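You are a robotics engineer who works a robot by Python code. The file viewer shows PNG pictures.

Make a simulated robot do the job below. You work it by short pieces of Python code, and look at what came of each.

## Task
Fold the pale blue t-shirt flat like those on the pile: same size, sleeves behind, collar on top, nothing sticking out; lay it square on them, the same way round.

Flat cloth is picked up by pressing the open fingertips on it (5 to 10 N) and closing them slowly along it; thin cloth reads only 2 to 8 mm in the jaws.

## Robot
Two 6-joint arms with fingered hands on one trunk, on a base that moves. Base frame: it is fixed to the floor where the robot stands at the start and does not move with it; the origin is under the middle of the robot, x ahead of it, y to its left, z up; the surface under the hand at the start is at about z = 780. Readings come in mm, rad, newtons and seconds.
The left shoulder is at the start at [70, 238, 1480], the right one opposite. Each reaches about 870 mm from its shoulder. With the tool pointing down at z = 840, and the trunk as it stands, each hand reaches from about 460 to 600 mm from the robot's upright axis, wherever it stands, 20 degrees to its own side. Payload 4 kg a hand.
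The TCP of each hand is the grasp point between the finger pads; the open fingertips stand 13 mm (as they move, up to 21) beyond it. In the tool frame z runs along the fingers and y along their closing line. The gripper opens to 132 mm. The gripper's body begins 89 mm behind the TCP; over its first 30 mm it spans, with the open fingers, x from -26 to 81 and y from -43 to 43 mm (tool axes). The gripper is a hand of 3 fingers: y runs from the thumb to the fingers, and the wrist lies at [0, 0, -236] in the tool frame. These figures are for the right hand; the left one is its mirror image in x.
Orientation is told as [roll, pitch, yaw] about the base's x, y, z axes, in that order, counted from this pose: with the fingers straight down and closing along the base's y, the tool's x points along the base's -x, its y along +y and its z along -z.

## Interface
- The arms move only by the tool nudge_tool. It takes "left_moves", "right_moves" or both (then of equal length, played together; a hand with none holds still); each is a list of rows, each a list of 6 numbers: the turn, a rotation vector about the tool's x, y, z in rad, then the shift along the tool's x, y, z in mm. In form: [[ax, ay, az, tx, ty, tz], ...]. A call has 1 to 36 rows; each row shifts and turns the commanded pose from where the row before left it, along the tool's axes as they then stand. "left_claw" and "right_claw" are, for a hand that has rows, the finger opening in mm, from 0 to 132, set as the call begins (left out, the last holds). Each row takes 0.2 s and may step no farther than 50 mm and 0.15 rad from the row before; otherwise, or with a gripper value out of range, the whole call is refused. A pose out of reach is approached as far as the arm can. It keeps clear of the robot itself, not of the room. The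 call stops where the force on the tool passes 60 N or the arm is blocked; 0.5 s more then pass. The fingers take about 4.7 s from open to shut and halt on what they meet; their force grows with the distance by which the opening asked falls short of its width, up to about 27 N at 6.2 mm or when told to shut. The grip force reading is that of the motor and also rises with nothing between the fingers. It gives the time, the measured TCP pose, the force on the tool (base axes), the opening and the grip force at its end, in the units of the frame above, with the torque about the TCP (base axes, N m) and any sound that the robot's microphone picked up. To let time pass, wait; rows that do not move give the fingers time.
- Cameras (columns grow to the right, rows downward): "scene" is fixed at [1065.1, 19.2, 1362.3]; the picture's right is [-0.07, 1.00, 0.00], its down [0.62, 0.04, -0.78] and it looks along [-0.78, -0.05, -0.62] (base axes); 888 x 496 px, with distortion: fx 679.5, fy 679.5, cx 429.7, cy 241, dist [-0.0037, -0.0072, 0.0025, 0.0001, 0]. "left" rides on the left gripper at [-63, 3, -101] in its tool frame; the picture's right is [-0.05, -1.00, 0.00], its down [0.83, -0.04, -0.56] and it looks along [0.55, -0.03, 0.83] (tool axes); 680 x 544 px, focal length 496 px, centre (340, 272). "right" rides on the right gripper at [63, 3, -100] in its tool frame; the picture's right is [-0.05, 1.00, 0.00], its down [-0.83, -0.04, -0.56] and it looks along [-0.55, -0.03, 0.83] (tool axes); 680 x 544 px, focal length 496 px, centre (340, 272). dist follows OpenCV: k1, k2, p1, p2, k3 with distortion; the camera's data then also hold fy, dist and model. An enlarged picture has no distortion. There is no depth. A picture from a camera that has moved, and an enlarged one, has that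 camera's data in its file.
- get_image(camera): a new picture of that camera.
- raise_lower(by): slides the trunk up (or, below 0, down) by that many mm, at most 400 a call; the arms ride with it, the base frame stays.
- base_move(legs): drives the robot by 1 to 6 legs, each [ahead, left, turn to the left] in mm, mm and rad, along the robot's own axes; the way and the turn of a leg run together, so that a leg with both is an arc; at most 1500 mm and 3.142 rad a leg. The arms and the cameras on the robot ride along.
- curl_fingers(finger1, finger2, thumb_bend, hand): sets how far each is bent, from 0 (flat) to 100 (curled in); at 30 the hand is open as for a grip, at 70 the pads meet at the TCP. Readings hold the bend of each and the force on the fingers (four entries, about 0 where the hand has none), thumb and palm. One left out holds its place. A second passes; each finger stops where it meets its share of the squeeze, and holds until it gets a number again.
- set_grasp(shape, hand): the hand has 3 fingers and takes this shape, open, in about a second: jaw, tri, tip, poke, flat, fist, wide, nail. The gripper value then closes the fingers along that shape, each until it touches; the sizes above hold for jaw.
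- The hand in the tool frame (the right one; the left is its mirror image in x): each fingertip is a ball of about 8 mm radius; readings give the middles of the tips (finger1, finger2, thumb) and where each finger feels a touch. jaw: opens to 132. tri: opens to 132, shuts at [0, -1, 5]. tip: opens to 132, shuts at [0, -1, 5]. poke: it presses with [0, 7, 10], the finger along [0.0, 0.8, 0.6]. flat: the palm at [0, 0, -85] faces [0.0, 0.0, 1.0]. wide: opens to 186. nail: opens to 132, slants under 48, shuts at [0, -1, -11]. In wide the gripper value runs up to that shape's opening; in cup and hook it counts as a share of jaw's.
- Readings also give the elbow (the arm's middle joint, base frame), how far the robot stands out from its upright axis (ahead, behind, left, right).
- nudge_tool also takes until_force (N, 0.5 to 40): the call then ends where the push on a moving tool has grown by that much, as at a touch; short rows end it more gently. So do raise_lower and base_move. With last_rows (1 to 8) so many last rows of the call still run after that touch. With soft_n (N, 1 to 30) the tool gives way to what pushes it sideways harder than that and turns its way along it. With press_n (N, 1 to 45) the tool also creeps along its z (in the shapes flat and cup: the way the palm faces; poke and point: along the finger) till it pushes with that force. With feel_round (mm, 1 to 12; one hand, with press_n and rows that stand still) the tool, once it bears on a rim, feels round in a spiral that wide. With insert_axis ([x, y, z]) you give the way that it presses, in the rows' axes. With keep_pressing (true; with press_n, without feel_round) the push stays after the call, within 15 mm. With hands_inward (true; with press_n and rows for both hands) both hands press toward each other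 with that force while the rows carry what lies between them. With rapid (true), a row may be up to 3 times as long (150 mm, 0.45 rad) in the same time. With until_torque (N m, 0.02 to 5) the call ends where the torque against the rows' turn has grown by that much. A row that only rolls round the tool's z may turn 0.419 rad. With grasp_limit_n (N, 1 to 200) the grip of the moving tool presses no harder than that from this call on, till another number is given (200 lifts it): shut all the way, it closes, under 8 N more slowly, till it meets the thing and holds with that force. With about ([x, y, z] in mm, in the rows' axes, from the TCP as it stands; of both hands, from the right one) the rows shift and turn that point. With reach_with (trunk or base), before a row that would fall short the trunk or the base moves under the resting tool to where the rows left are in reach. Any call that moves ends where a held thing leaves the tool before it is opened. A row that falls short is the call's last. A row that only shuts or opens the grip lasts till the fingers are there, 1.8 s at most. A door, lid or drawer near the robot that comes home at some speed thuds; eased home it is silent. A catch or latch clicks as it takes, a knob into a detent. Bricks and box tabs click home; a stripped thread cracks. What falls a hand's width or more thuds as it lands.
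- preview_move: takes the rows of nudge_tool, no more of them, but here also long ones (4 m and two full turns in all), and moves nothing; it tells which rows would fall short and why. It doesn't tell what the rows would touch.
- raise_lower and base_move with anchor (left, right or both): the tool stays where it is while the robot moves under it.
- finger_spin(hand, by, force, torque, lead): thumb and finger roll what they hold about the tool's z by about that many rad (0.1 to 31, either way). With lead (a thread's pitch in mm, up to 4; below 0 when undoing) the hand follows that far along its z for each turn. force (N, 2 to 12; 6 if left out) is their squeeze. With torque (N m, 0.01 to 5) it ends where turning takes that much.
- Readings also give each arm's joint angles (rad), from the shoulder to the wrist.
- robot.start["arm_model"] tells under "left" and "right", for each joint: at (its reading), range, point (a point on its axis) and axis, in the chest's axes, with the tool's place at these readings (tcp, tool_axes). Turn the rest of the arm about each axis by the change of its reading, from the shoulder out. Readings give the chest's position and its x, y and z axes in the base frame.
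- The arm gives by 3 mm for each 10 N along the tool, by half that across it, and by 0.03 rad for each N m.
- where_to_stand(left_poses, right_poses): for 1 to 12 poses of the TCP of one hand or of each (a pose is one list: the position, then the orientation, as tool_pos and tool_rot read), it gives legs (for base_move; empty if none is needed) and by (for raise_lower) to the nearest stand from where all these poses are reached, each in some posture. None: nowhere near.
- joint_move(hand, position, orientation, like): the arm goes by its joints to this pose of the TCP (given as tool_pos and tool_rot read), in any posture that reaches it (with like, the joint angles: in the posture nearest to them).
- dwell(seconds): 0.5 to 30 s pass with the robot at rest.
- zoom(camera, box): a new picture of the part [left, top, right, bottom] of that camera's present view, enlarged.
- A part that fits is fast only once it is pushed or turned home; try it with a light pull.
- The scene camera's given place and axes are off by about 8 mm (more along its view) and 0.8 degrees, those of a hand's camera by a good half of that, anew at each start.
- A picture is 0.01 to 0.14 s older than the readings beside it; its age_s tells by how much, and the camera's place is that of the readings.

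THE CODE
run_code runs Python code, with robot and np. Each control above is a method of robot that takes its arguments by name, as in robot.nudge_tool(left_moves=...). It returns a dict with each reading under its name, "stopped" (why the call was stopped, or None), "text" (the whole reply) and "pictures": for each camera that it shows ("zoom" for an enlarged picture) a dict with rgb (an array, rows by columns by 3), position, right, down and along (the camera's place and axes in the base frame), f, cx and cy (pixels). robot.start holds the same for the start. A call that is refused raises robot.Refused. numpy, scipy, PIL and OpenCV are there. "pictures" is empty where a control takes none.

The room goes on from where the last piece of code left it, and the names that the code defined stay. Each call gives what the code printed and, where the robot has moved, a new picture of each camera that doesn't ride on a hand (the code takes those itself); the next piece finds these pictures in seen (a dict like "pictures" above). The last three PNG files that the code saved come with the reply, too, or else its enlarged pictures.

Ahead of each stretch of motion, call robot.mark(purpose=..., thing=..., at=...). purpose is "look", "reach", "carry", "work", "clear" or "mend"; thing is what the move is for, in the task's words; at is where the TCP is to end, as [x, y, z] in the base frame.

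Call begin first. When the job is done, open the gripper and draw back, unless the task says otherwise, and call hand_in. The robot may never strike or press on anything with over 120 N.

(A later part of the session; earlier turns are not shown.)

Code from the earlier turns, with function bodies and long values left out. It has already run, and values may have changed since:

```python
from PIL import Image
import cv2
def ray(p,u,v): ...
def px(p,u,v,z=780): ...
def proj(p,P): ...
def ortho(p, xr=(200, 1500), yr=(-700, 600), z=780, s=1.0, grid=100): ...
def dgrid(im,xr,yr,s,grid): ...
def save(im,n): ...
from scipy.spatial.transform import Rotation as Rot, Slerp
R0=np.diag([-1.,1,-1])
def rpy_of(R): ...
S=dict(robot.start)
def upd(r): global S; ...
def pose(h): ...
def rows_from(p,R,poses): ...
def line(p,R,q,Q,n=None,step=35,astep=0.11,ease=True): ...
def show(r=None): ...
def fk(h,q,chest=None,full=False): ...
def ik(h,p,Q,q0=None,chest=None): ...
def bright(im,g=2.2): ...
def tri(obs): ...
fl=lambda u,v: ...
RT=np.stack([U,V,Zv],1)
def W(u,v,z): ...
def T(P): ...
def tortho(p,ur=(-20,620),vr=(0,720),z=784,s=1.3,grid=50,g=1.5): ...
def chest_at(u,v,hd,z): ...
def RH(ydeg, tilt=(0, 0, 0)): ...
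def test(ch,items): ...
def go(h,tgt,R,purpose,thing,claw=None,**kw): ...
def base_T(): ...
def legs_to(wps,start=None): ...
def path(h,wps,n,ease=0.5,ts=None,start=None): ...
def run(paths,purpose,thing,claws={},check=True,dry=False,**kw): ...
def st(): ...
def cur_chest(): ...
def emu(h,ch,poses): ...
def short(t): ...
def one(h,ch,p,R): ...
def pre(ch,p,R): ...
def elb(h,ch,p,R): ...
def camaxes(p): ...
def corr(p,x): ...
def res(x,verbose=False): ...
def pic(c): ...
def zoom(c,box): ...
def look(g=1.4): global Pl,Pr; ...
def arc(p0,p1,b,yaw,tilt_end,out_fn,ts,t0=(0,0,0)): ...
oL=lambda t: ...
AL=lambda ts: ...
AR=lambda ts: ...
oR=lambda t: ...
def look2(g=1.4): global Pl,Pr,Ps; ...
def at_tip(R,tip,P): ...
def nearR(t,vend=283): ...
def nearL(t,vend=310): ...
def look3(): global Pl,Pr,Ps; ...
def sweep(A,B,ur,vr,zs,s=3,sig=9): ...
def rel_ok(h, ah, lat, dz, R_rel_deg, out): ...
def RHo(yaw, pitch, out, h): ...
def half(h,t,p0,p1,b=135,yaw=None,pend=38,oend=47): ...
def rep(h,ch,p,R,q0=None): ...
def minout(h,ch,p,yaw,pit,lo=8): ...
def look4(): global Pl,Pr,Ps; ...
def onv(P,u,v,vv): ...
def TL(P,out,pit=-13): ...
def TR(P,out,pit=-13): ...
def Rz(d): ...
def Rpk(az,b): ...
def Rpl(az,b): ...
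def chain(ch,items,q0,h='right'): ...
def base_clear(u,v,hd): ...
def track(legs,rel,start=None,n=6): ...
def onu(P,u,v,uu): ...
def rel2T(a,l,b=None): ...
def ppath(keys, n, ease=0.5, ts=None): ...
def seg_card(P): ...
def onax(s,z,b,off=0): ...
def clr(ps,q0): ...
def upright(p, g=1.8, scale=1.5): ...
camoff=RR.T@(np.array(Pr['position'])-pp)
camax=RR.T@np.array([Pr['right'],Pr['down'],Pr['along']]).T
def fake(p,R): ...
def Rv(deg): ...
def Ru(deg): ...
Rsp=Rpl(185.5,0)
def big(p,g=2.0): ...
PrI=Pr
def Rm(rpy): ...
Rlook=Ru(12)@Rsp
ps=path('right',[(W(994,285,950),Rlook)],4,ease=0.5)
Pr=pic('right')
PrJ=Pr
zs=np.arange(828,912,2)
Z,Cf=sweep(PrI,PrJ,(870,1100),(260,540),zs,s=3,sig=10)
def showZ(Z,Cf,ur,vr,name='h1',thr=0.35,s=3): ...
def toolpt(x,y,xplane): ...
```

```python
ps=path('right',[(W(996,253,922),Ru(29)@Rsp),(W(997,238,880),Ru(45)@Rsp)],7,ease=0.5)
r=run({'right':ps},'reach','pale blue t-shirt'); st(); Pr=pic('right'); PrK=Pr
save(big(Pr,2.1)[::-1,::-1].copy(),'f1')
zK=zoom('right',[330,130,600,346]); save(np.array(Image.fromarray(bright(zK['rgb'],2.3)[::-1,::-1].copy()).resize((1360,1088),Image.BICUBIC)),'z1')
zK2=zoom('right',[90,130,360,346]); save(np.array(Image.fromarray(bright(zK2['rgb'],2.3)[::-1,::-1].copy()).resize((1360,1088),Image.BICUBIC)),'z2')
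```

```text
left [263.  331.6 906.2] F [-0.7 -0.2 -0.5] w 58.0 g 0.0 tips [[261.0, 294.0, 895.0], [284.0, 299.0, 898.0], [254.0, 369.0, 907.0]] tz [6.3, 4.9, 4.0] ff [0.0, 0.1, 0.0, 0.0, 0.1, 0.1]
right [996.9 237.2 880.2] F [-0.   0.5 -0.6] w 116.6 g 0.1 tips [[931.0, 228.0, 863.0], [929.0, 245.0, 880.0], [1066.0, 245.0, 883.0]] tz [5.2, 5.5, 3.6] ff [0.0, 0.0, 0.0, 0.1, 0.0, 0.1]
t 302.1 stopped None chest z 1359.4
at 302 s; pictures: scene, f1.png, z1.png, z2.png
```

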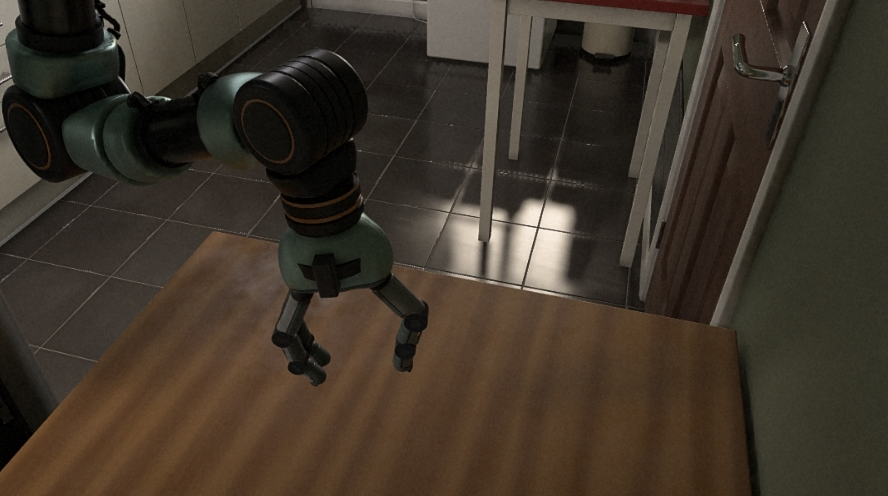

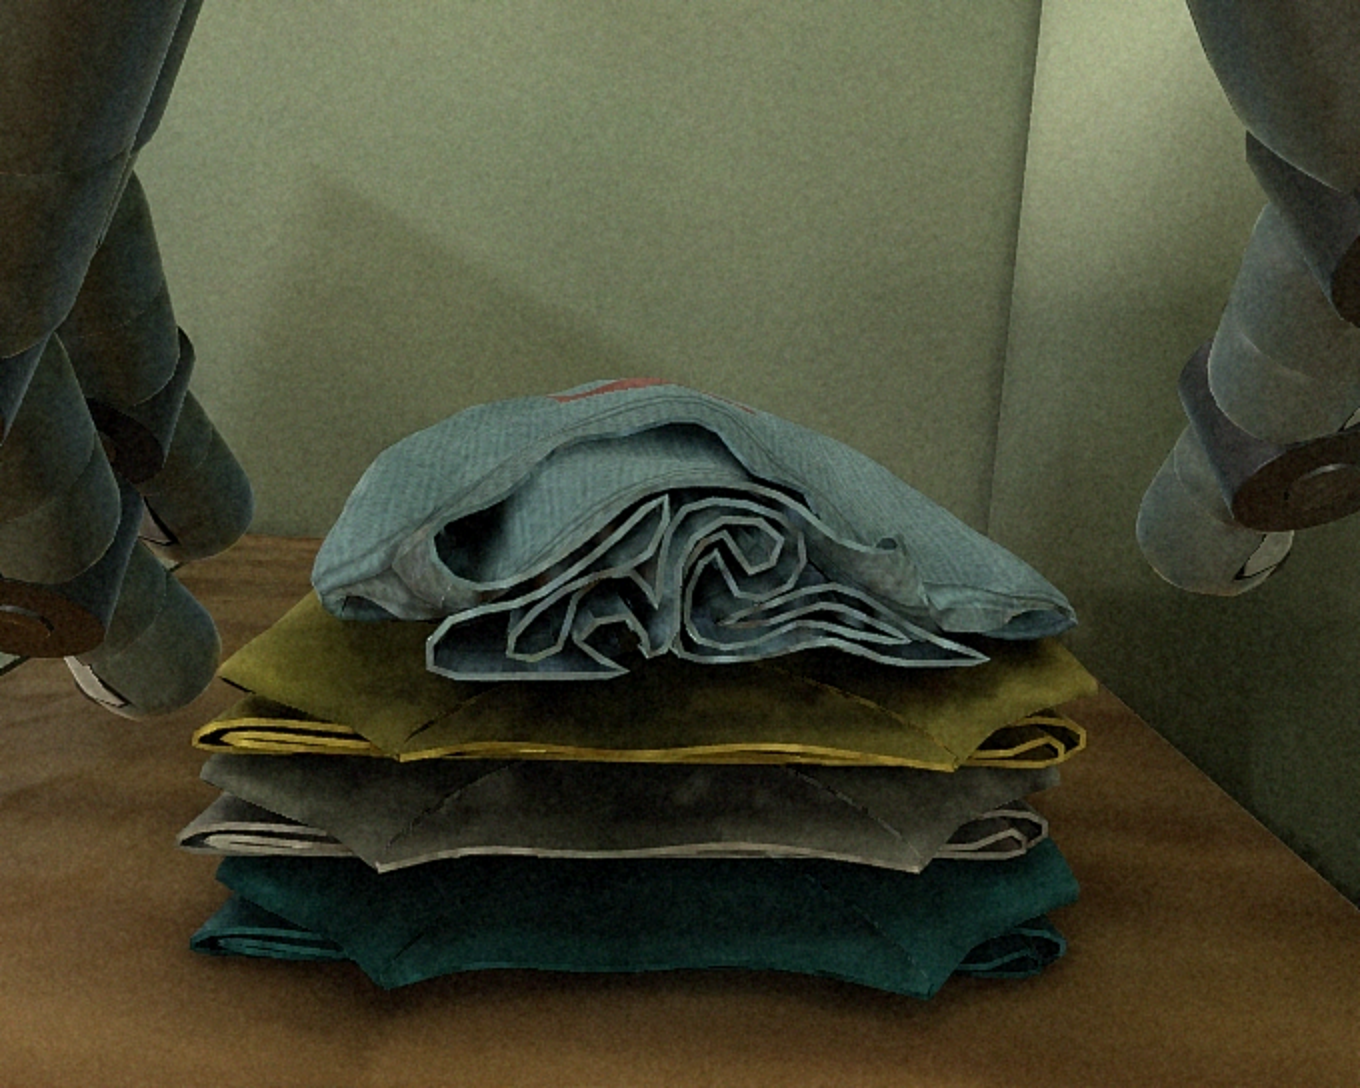

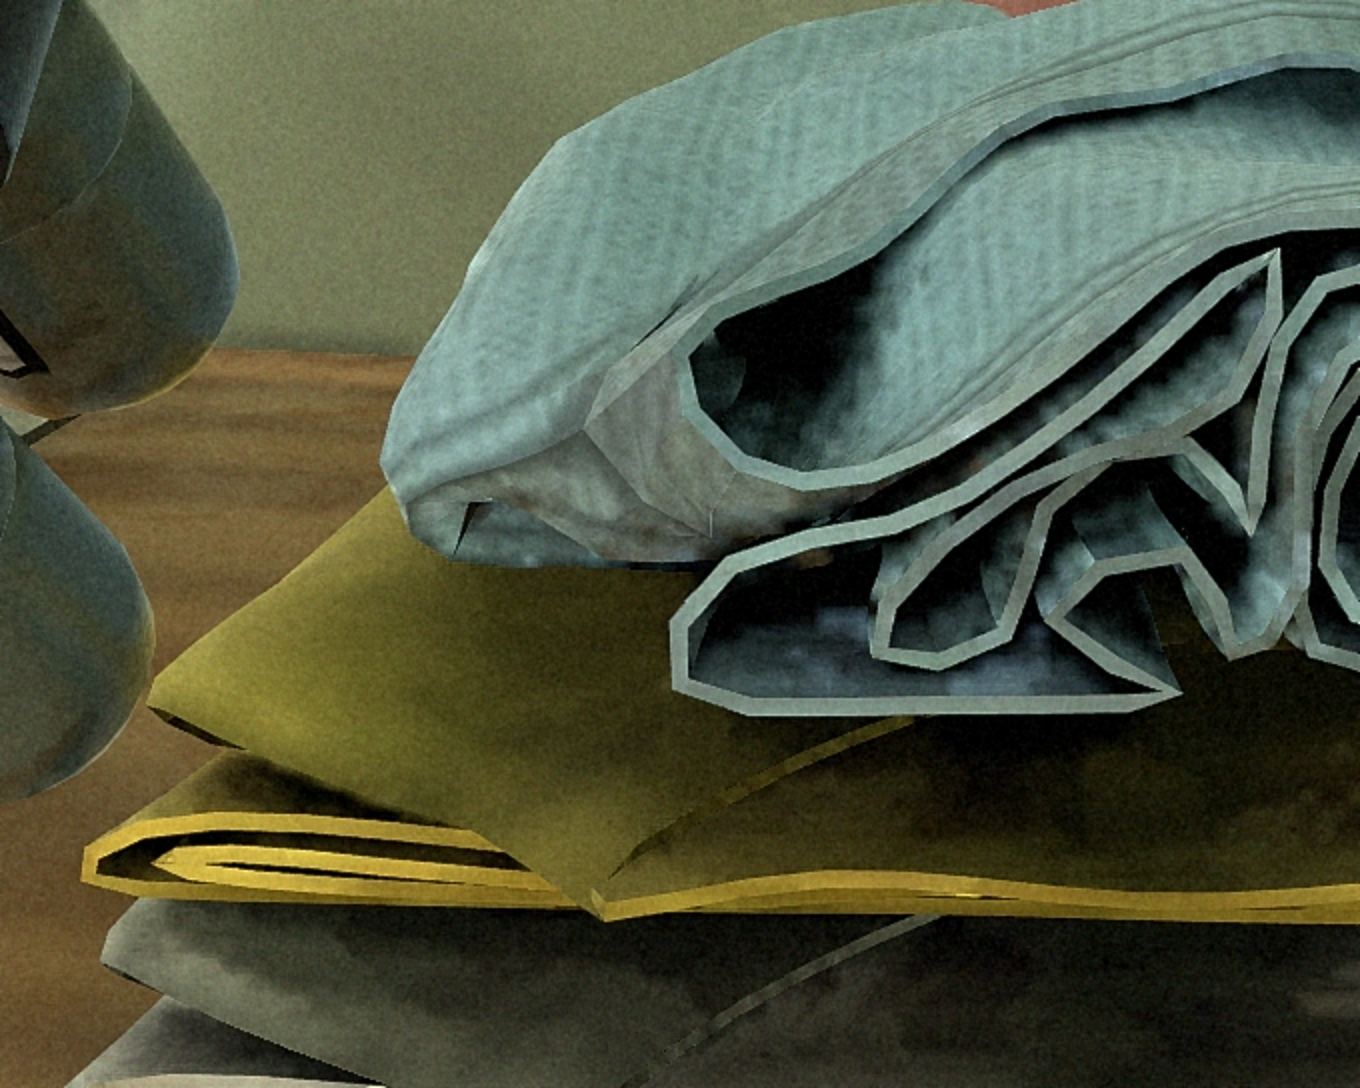

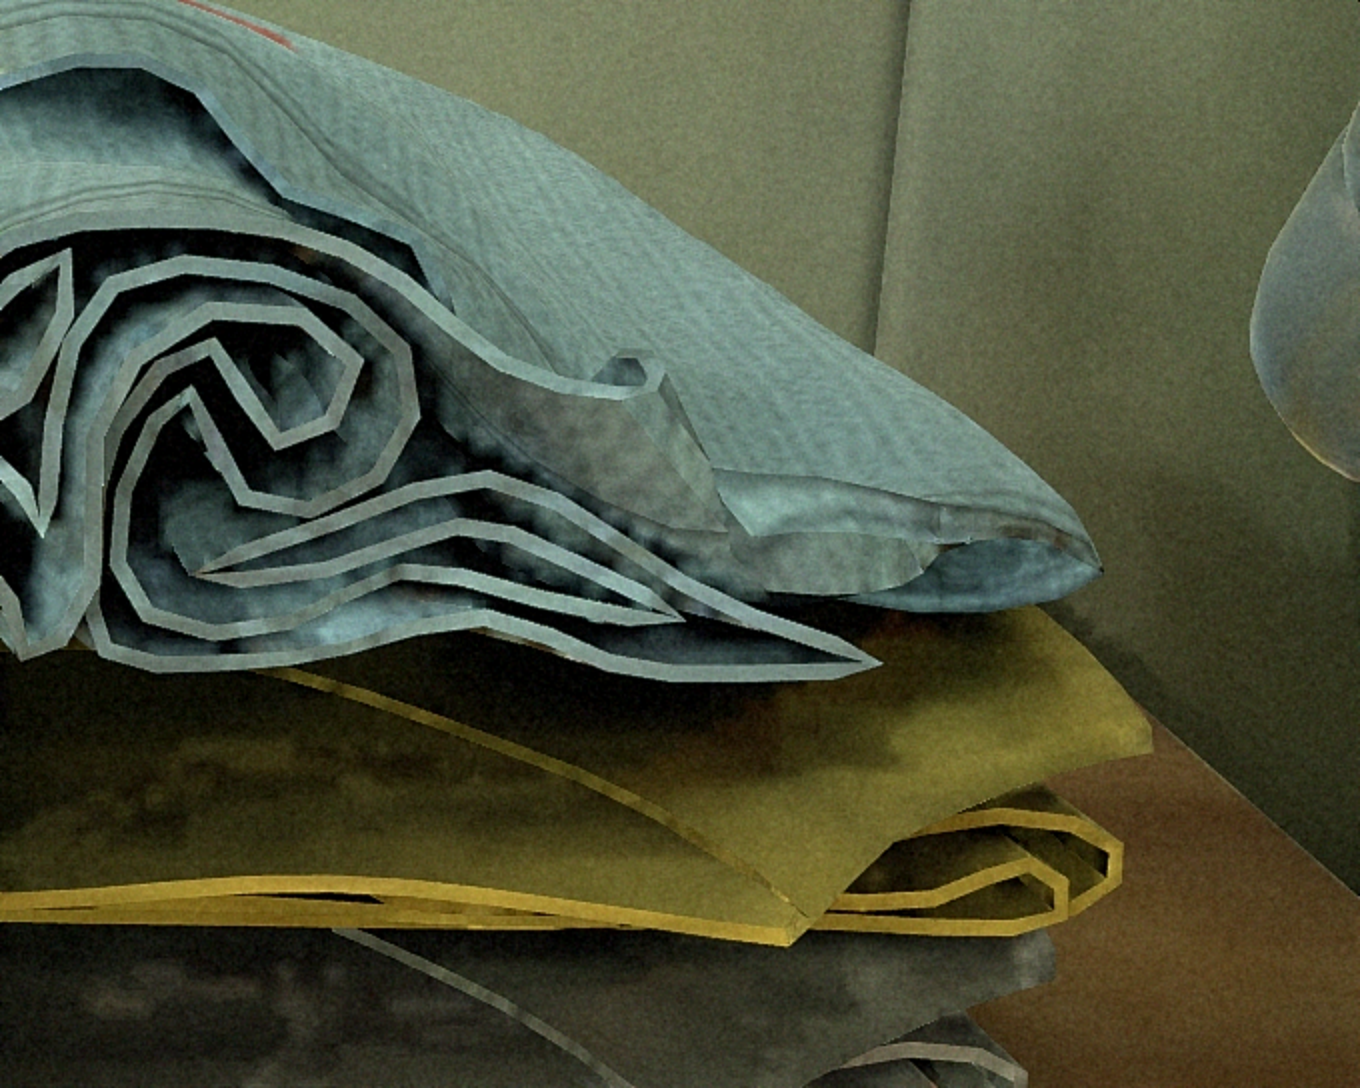

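```python
def K_(x,y): return (PrK,(1359-x)/2,(1087-y)/2)
def J_(x,y): return (PrJ,x/2,y/2)
M={'near loop bottom outer':((430,668),(901,148)),'near loop top outer':((432,635),(903,165)),'far tip':((988,659),(387,240)),'near flap end':((667,497),(692,250)),'near zig':((627,675),(720,174)),'collar near peak':((437,540),(912,185)),'collar far peak':((895,543),(465,268)),'far sh corner':((1076,622),(294,303)),'y near peak':((402,758),(913,103)),'y far peak':((952,770),(432,123)),'y near hem':((195,742),(1096,176)),'y far hem':((1084,740),(308,210)),'near sh corner':((314,582),(1020,255))}
for k,(a,b) in M.items():
    X,e=tri([K_(*a),J_(*b)]); print(k,T(X).round(1),np.round(e,1))
for k,(x,y),v in [('near top 1',(480,608),279),('near top 2',(520,597),280),('collar low',(490,590),278),('near bottom',(500,679),277),('far top',(880,597),296),('far top2',(930,632),297),('far bot',(900,665),297),('far collar low',(900,608),303),('curl top',(715,497),290)]:
    print(k,onv(*K_(x,y),v))
```

```text
near loop bottom outer [951.8 277.7 847.4] [1.6 1.5]
near loop top outer [952.  278.3 853.2] [1.5 1.3]
far tip [1055.3  302.9  846.1] [1.2 1.1]
near flap end [992.  283.7 878.4] [1.1 1. ]
near zig [986.  285.6 845.2] [0.5 0.4]
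collar near peak [954.3 273.6 871.1] [2.  1.8]
collar far peak [1034.   294.3  870.1] [0.5 0.4]
far sh corner [1076.5  316.2  851. ] [1.2 1.1]
y near peak [947.3 275.4 831.4] [1.5 1.3]
y far peak [1045.8  284.5  830.5] [0.3 0.2]
y near hem [901.7 291.7 825.2] [0.7 0.6]
y far hem [1077.1  306.1  829.1] [1.3 1.1]
near sh corner [925.7 293.4 857.9] [0.3 0.3]
near top 1 [961. 279. 858.]
near top 2 [968. 280. 860.]
collar low [963. 278. 862.]
near bottom [965. 277. 846.]
far top [1033.  296.  859.]
far top2 [1043.  297.  853.]
far bot [1038.  297.  846.]
far collar low [1038.  303.  856.]
curl top [1001.  290.  878.]
at 302 s; pictures: none, as the robot has not moved
```

```python
Rt=Rpl(95.5,50); TT=(0,-48.5,4)
def th(P,R=None): 
    R=Rt if R is None else R
    return (at_tip(R,TT,P),R)
mid=(W(968,255,905),Rot.from_matrix(np.array([pose('right')[1],Rt])).mean().as_matrix())
ps=path('right',[mid,th((938,256,860))],14,ease=0.4)
ps+=path('right',[th((939,281,856))],3,ease=0.5,start=ps[-1])
clr(ps[::3],S['right_joint angles'])
r=run({'right':ps},'reach','pale blue t-shirt',claws={'right':80}); st(); Pr=pic('right'); save(upright(Pr,2.0,1.5),'u1')
```

```text
[994. 238. 884.] e 0.0 m 0.55 card 215.0 el [ 831. -178. 1155.] wr [ 995.   72. 1052.] [-0.16  0.89  1.38  1.51 -0.67 -2.45]
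[983. 245. 897.] e 0.0 m 0.91 card 206.0 el [ 834. -181. 1161.] wr [ 990.   77. 1064.] [-0.17  0.91  1.43  1.51 -0.67 -2.09]
[968. 255. 905.] e 0.0 m 0.98 card 193.0 el [ 833. -181. 1158.] wr [ 981.   84. 1068.] [-0.17  0.9   1.47  1.51 -0.68 -1.66]
[952. 268. 904.] e 0.0 m 1.0 card 178.0 el [ 824. -176. 1147.] wr [ 968.   93. 1062.] [-0.16  0.86  1.48  1.48 -0.68 -1.26]
[939. 281. 901.] e 0.0 m 1.01 card 167.0 el [ 814. -170. 1135.] wr [ 956.  101. 1054.] [-0.14  0.8   1.49  1.44 -0.68 -0.94]
[936. 302. 897.] e 0.0 m 1.07 card 167.0 el [ 804. -149. 1120.] wr [ 953.  122. 1049.] [-0.06  0.73  1.44  1.37 -0.72 -0.87]
left [262.9 331.8 906. ] F [-0.7 -0.1 -0.1] w 58.0 g 0.0 tips [[261.0, 294.0, 895.0], [284.0, 299.0, 898.0], [254.0, 369.0, 907.0]] tz [6.3, 4.9, 4.0] ff [0.0, 0.1, 0.1, 0.1, 0.1, 0.0]
right [936.2 309.8 896. ] F [-0.   0.2 -0.2] w 78.5 g 0.1 tips [[921.0, 343.0, 930.0], [945.0, 345.0, 930.0], [940.0, 281.0, 857.0]] tz [4.7, 4.8, 3.5] ff [0.0, 0.1, 0.1, 0.0, 0.1, 0.1]
t 305.9 stopped None chest z 1359.4
at 306 s; pictures: scene, u1.png
```

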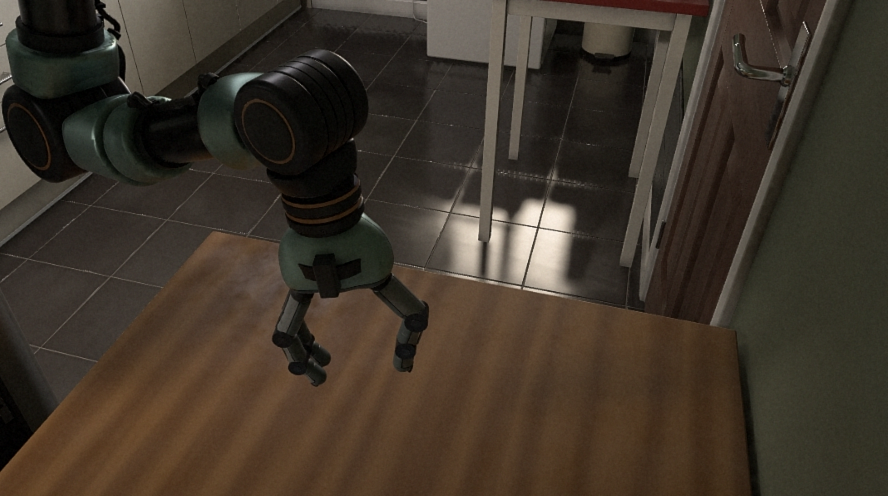

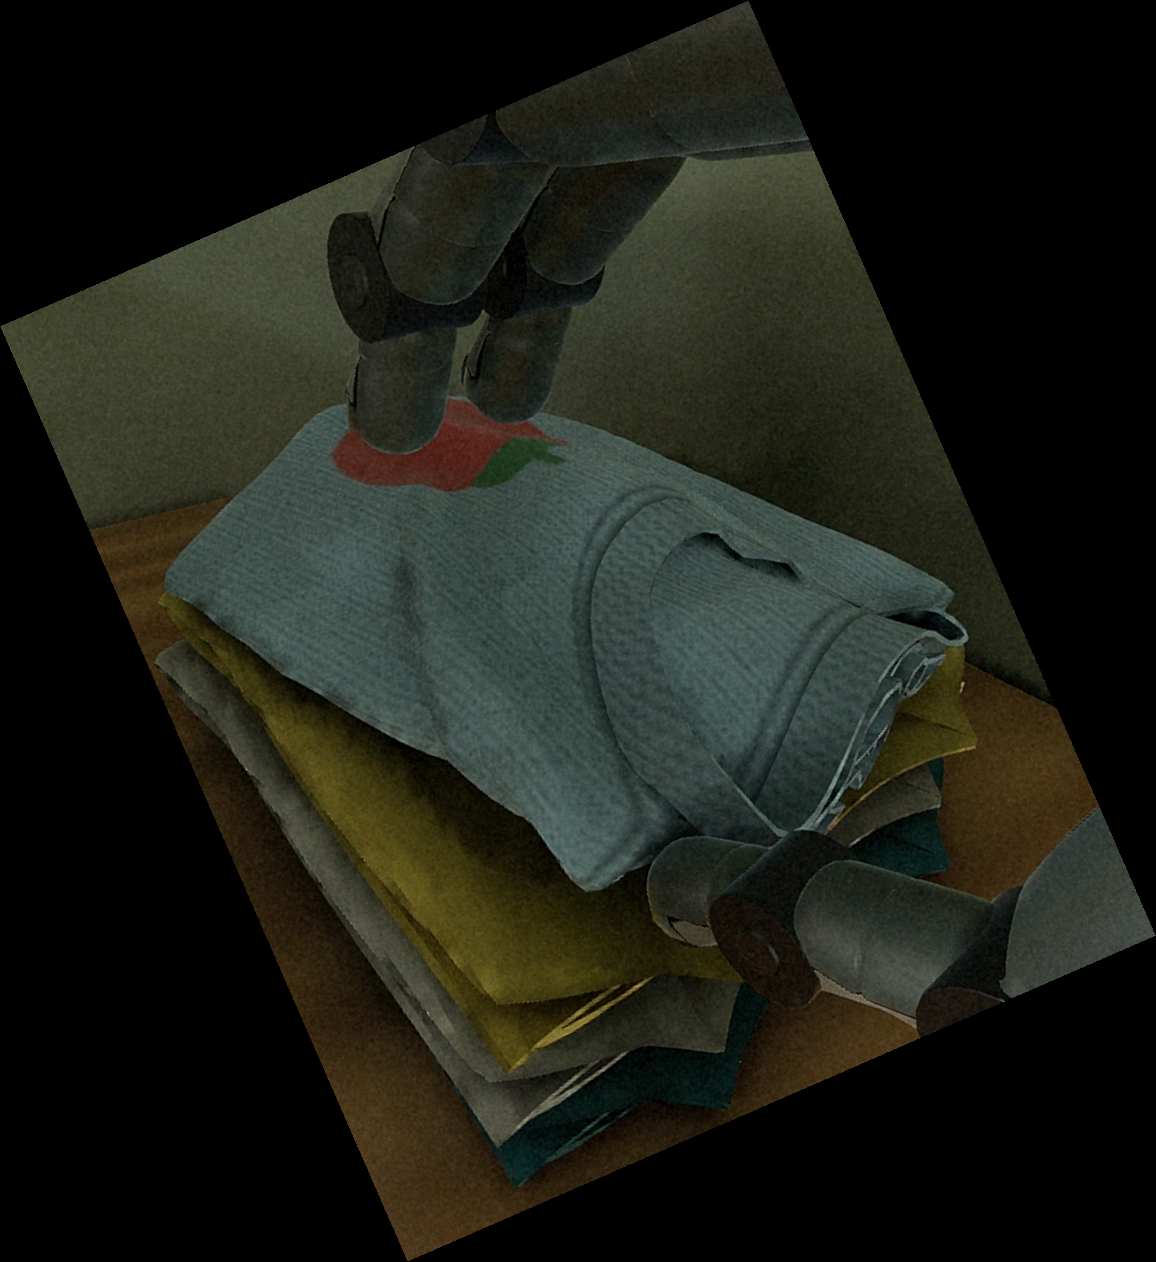

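```python
TT=(0,-47.5,3.5)
ps=path('right',[th((944,284,864)),th((955,285,868)),th((967,286,868)),th((968,285,857))],8,ease=0.4)
r=run({'right':ps},'reach','pale blue t-shirt'); st(); Pr=pic('right'); save(upright(Pr,2.2,1.5),'u1')
```

```text
left [262.6 331.4 906.2] F [-0.6 -0.2 -0.1] w 58.0 g 0.0 tips [[261.0, 294.0, 895.0], [284.0, 299.0, 898.0], [254.0, 369.0, 907.0]] tz [6.3, 4.9, 4.0] ff [0.1, 0.1, 0.1, 0.0, 0.0, 0.0]
right [966.  312.7 896.2] F [ 0.2 -0.5  1.7] w 78.5 g 0.0 tips [[951.0, 346.0, 930.0], [975.0, 348.0, 930.0], [969.0, 285.0, 857.0]] tz [4.7, 4.8, 3.9] ff [0.1, 0.0, 0.0, 0.1, 0.0, 0.0]
t 308.0 stopped None chest z 1359.4
at 308 s; pictures: scene, u1.png
```

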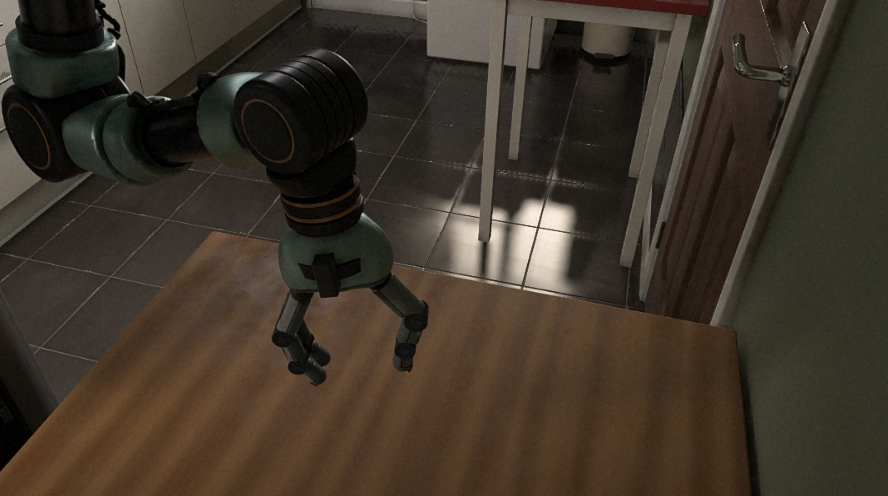

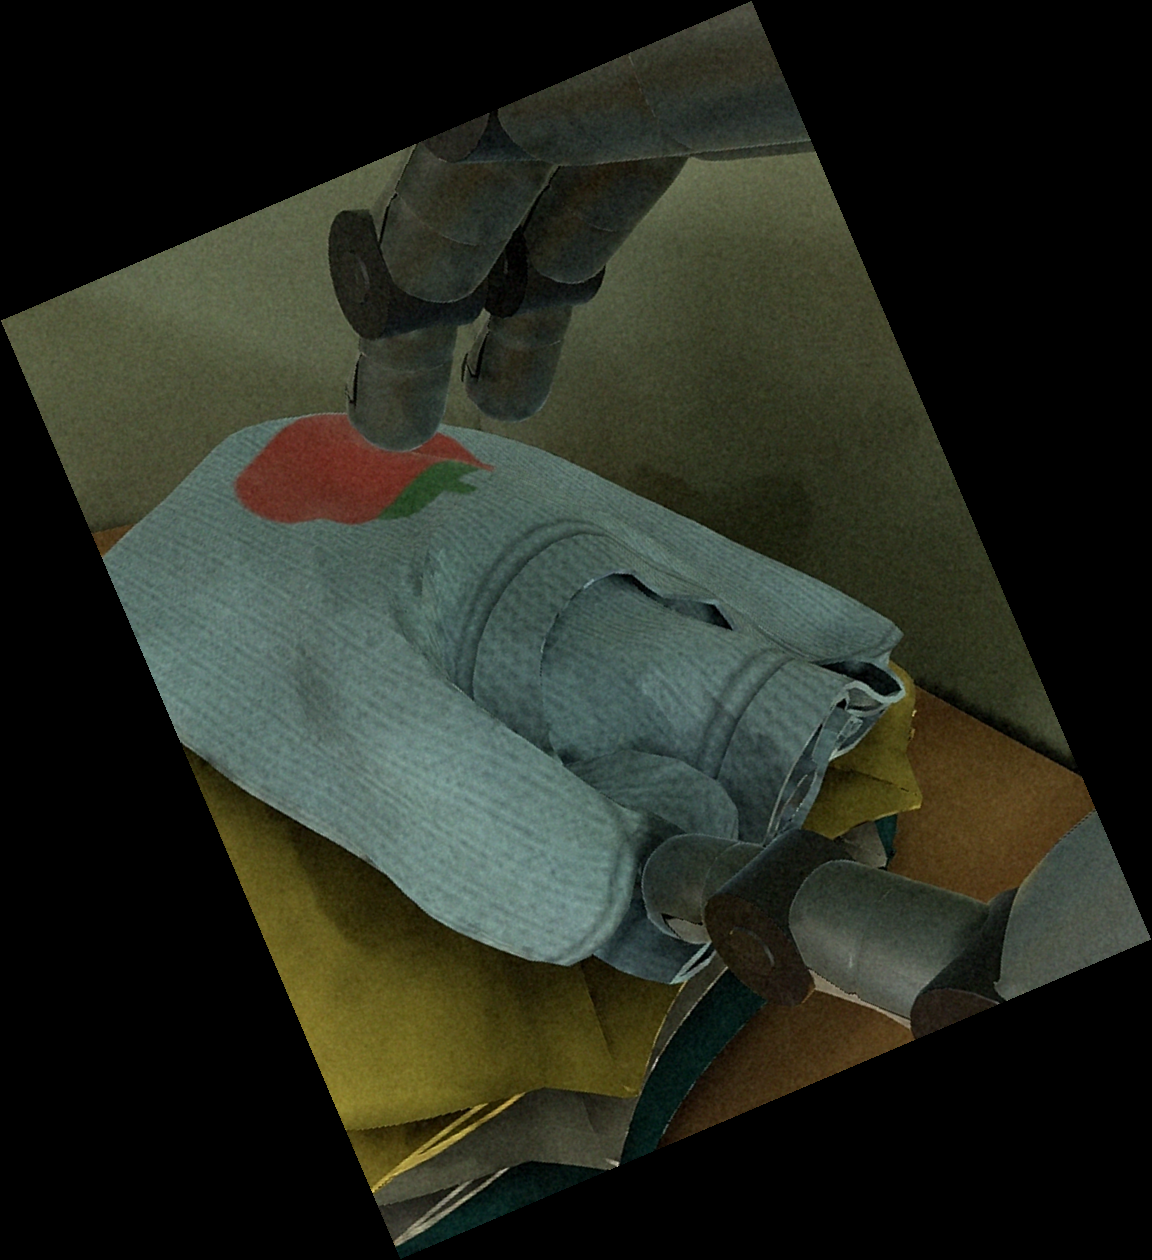

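```python
z1=zoom('right',[40,130,340,370]); save(upright(z1,2.5,1.5),'z1')
```

```text
at 308 s; pictures: z1.png
```

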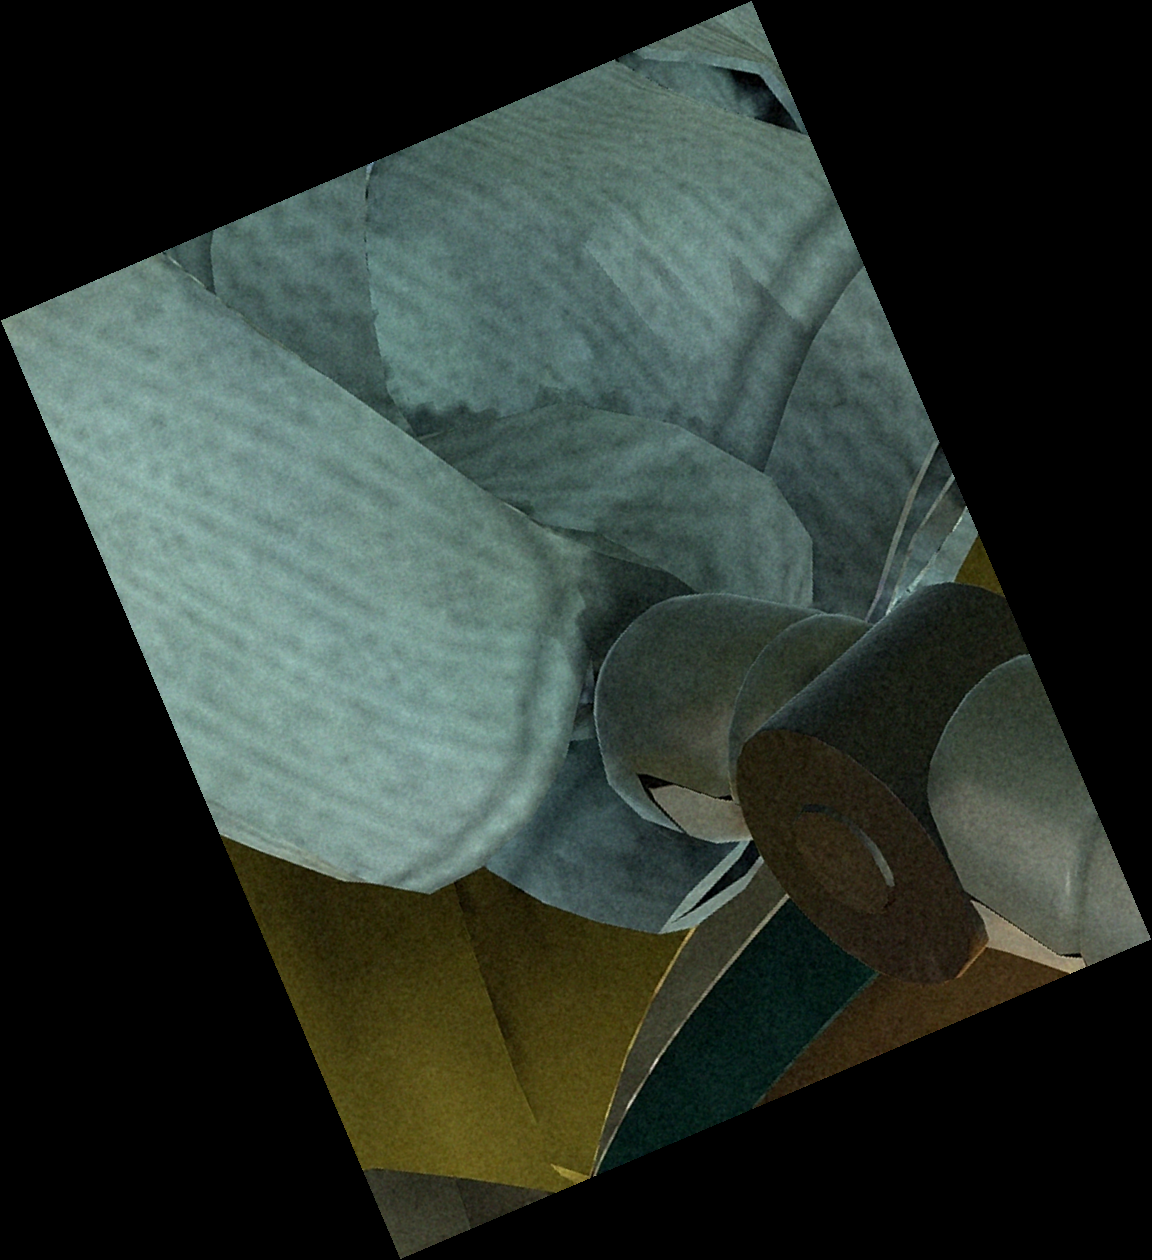

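```python
def unup(p,x,y,scale=1.5):
    up=np.array([0,0,1.]); a=np.arctan2(up@np.array(p['right']),-up@np.array(p['down']))
    w,h=680*scale,544*scale; c,s=abs(np.cos(a)),abs(np.sin(a)); Wd,Hd=w*c+h*s,w*s+h*c
    dx,dy=x-Wd/2,y-Hd/2
    return (p,(np.cos(a)*dx-np.sin(a)*dy+w/2)/scale,(np.sin(a)*dx+np.cos(a)*dy+h/2)/scale)
print('hem corner',T(px(*unup(Pr,675,983),848)).round(),'y peak',T(px(*unup(Pr,638,1095),831)).round())
ps=path('right',[th((962,285.5,855)),th((920,287,855))],9,ease=0.4)
r=run({'right':ps},'work','pale blue t-shirt'); st(); Pr=pic('right'); save(upright(Pr,2.2,1.5),'u1')
```

```text
hem corner [958. 277. 848.] y peak [947. 273. 831.]
left [262.9 331.6 906.1] F [-0.8  0.   0.1] w 58.0 g 0.1 tips [[261.0, 294.0, 895.0], [284.0, 299.0, 898.0], [254.0, 369.0, 907.0]] tz [6.3, 4.9, 4.0] ff [0.1, 0.0, 0.1, 0.0, 0.0, 0.0]
right [918.  314.  894.3] F [1.8 0.3 3.3] w 80.3 g 0.0 tips [[903.0, 347.0, 928.0], [926.0, 350.0, 928.0], [921.0, 285.0, 854.0]] tz [4.7, 4.8, 3.9] ff [0.1, 0.0, 0.0, 0.0, 0.0, 0.0]
t 310.3 stopped None chest z 1359.4
at 310 s; pictures: scene, u1.png
```

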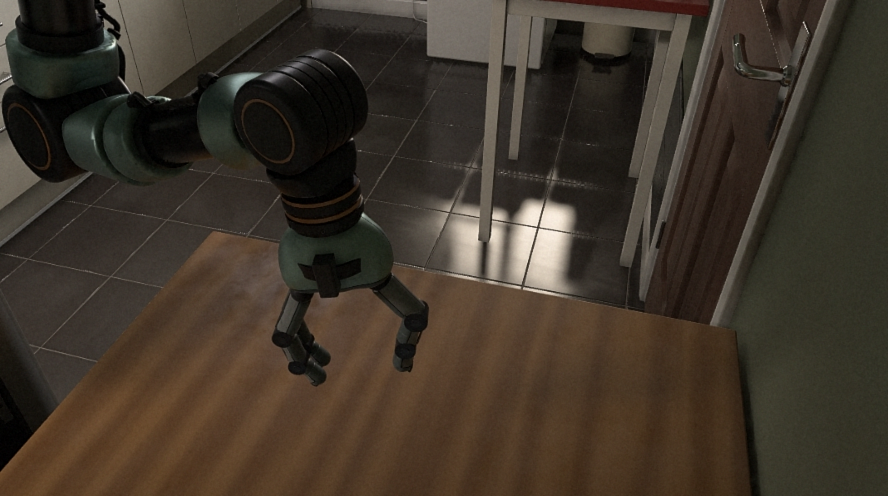

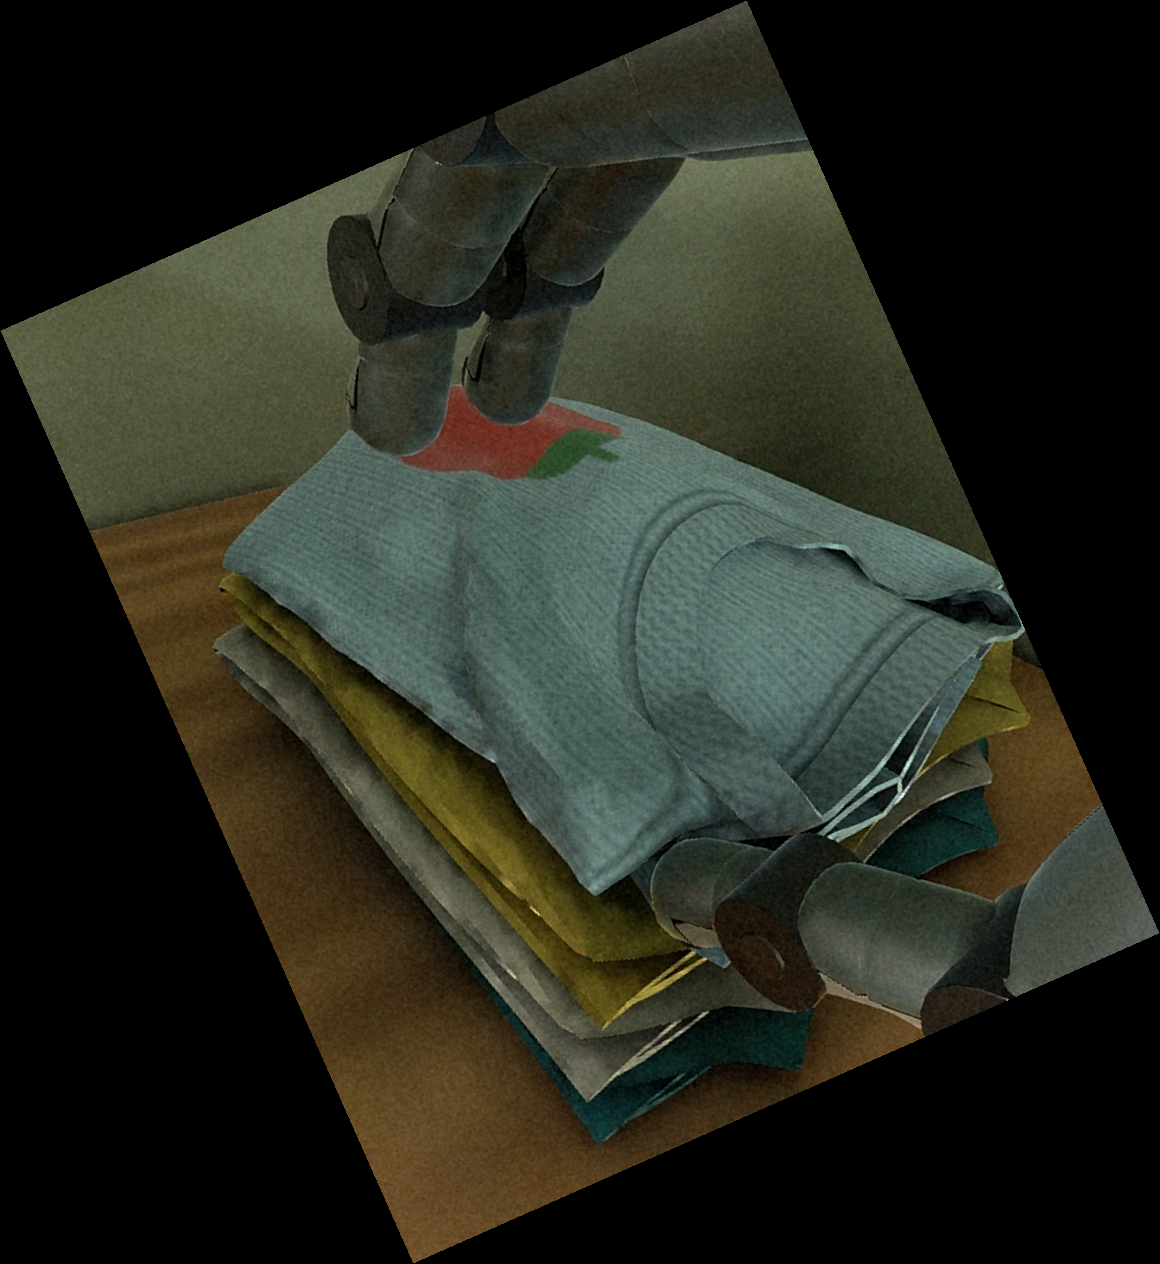

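```python
PrL=Pr
for k,(x,y),zz in [('hem corner',(724,967),(846,850)),('hem side',(635,880),(846,850)),('sh corner',(595,893),(850,856,862)),('side kink',(495,762),(846,852,860)),('fold corner',(224,562),(848,856)),('peak',(822,818),(856,862,868)),('y hem',(603,1027),(825,)),('y fold',(220,590),(825,835))]:
    print(k,[T(px(*unup(Pr,x,y),z)).round() for z in zz])
z1=zoom('right',[40,180,380,452]); save(upright(z1,2.5,1.5),'z1')
```

```text
hem corner [array([918., 276., 846.]), array([916., 275., 850.])]
hem side [array([918., 299., 846.]), array([916., 297., 850.])]
sh corner [array([908., 299., 850.]), array([905., 295., 856.]), array([902., 292., 862.])]
side kink [array([913., 343., 846.]), array([910., 337., 852.]), array([906., 330., 860.])]
fold corner [array([891., 476., 848.]), array([888., 459., 856.])]
peak [array([950., 283., 856.]), array([945., 280., 862.]), array([940., 277., 868.])]
y hem [array([902., 289., 825.])]
y fold [array([891., 502., 825.]), array([888., 483., 835.])]
at 310 s; pictures: z1.png
```

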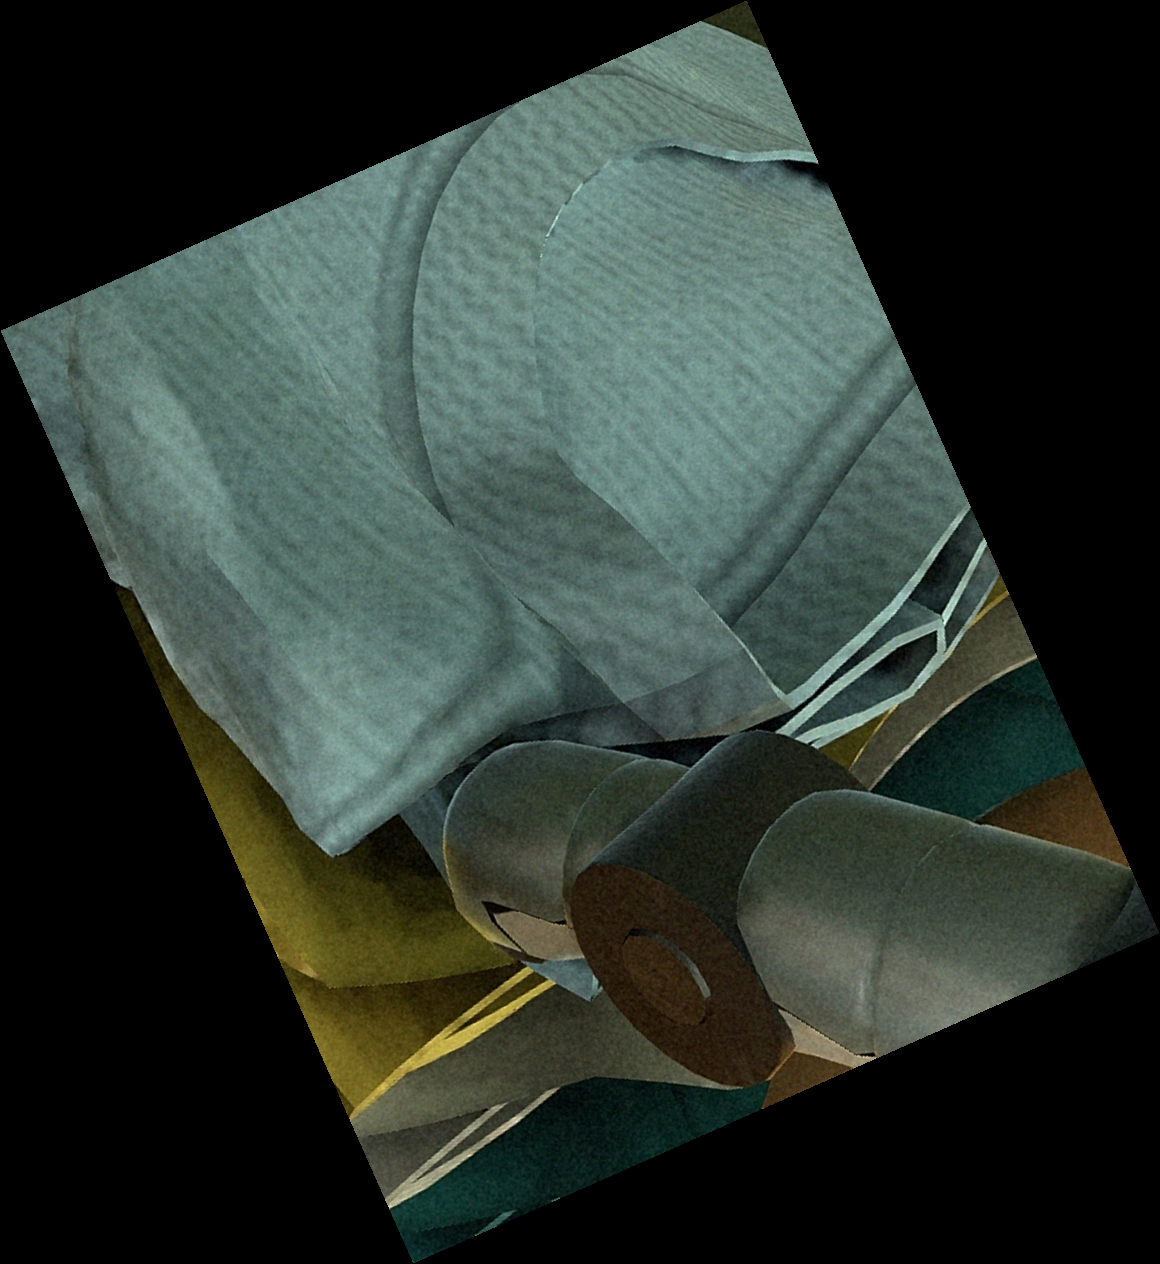

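```python
TT=(0,-48.3,3.9)
ps=path('right',[th((912,293,854))],3,ease=0.3)
r=run({'right':ps},'work','pale blue t-shirt'); st()
ps=path('right',[th((912,290,864)),th((916,272,876)),th((945,258,880)),th((1000,262,875)),th((1040,270,868))],11,ease=0.4)
r=run({'right':ps},'reach','pale blue t-shirt'); st(); Pr=pic('right'); PrM=Pr; save(upright(Pr,2.2,1.5),'u1')
```

```text
left [262.7 331.4 906.1] F [-0.6  0.1  0.3] w 58.0 g 0.0 tips [[261.0, 294.0, 895.0], [284.0, 299.0, 898.0], [254.0, 369.0, 907.0]] tz [6.3, 4.9, 4.0] ff [0.0, 0.0, 0.0, 0.0, 0.0, 0.0]
right [909.  320.6 893.9] F [ 2.2 -0.8  5.4] w 79.9 g 0.1 tips [[894.0, 354.0, 928.0], [917.0, 356.0, 928.0], [912.0, 292.0, 853.0]] tz [4.7, 4.8, 3.9] ff [0.0, 0.0, 0.1, 0.1, 0.0, 0.0]
t 311.3 stopped None chest z 1359.4
left [263.1 331.7 906.1] F [-0.6 -0.2 -0.2] w 58.0 g 0.1 tips [[261.0, 294.0, 895.0], [284.0, 299.0, 898.0], [254.0, 369.0, 907.0]] tz [6.3, 4.9, 4.0] ff [0.1, 0.0, 0.1, 0.0, 0.1, 0.0]
right [1036.9  299.4  905.2] F [ 0.1  0.1 -0.2] w 80.6 g 0.0 tips [[1022.0, 333.0, 939.0], [1045.0, 335.0, 939.0], [1040.0, 271.0, 864.0]] tz [4.7, 4.8, 4.8] ff [0.0, 0.0, 0.1, 0.0, 0.1, 0.1]
t 313.9 stopped None chest z 1359.4
at 314 s; pictures: scene, u1.png
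```

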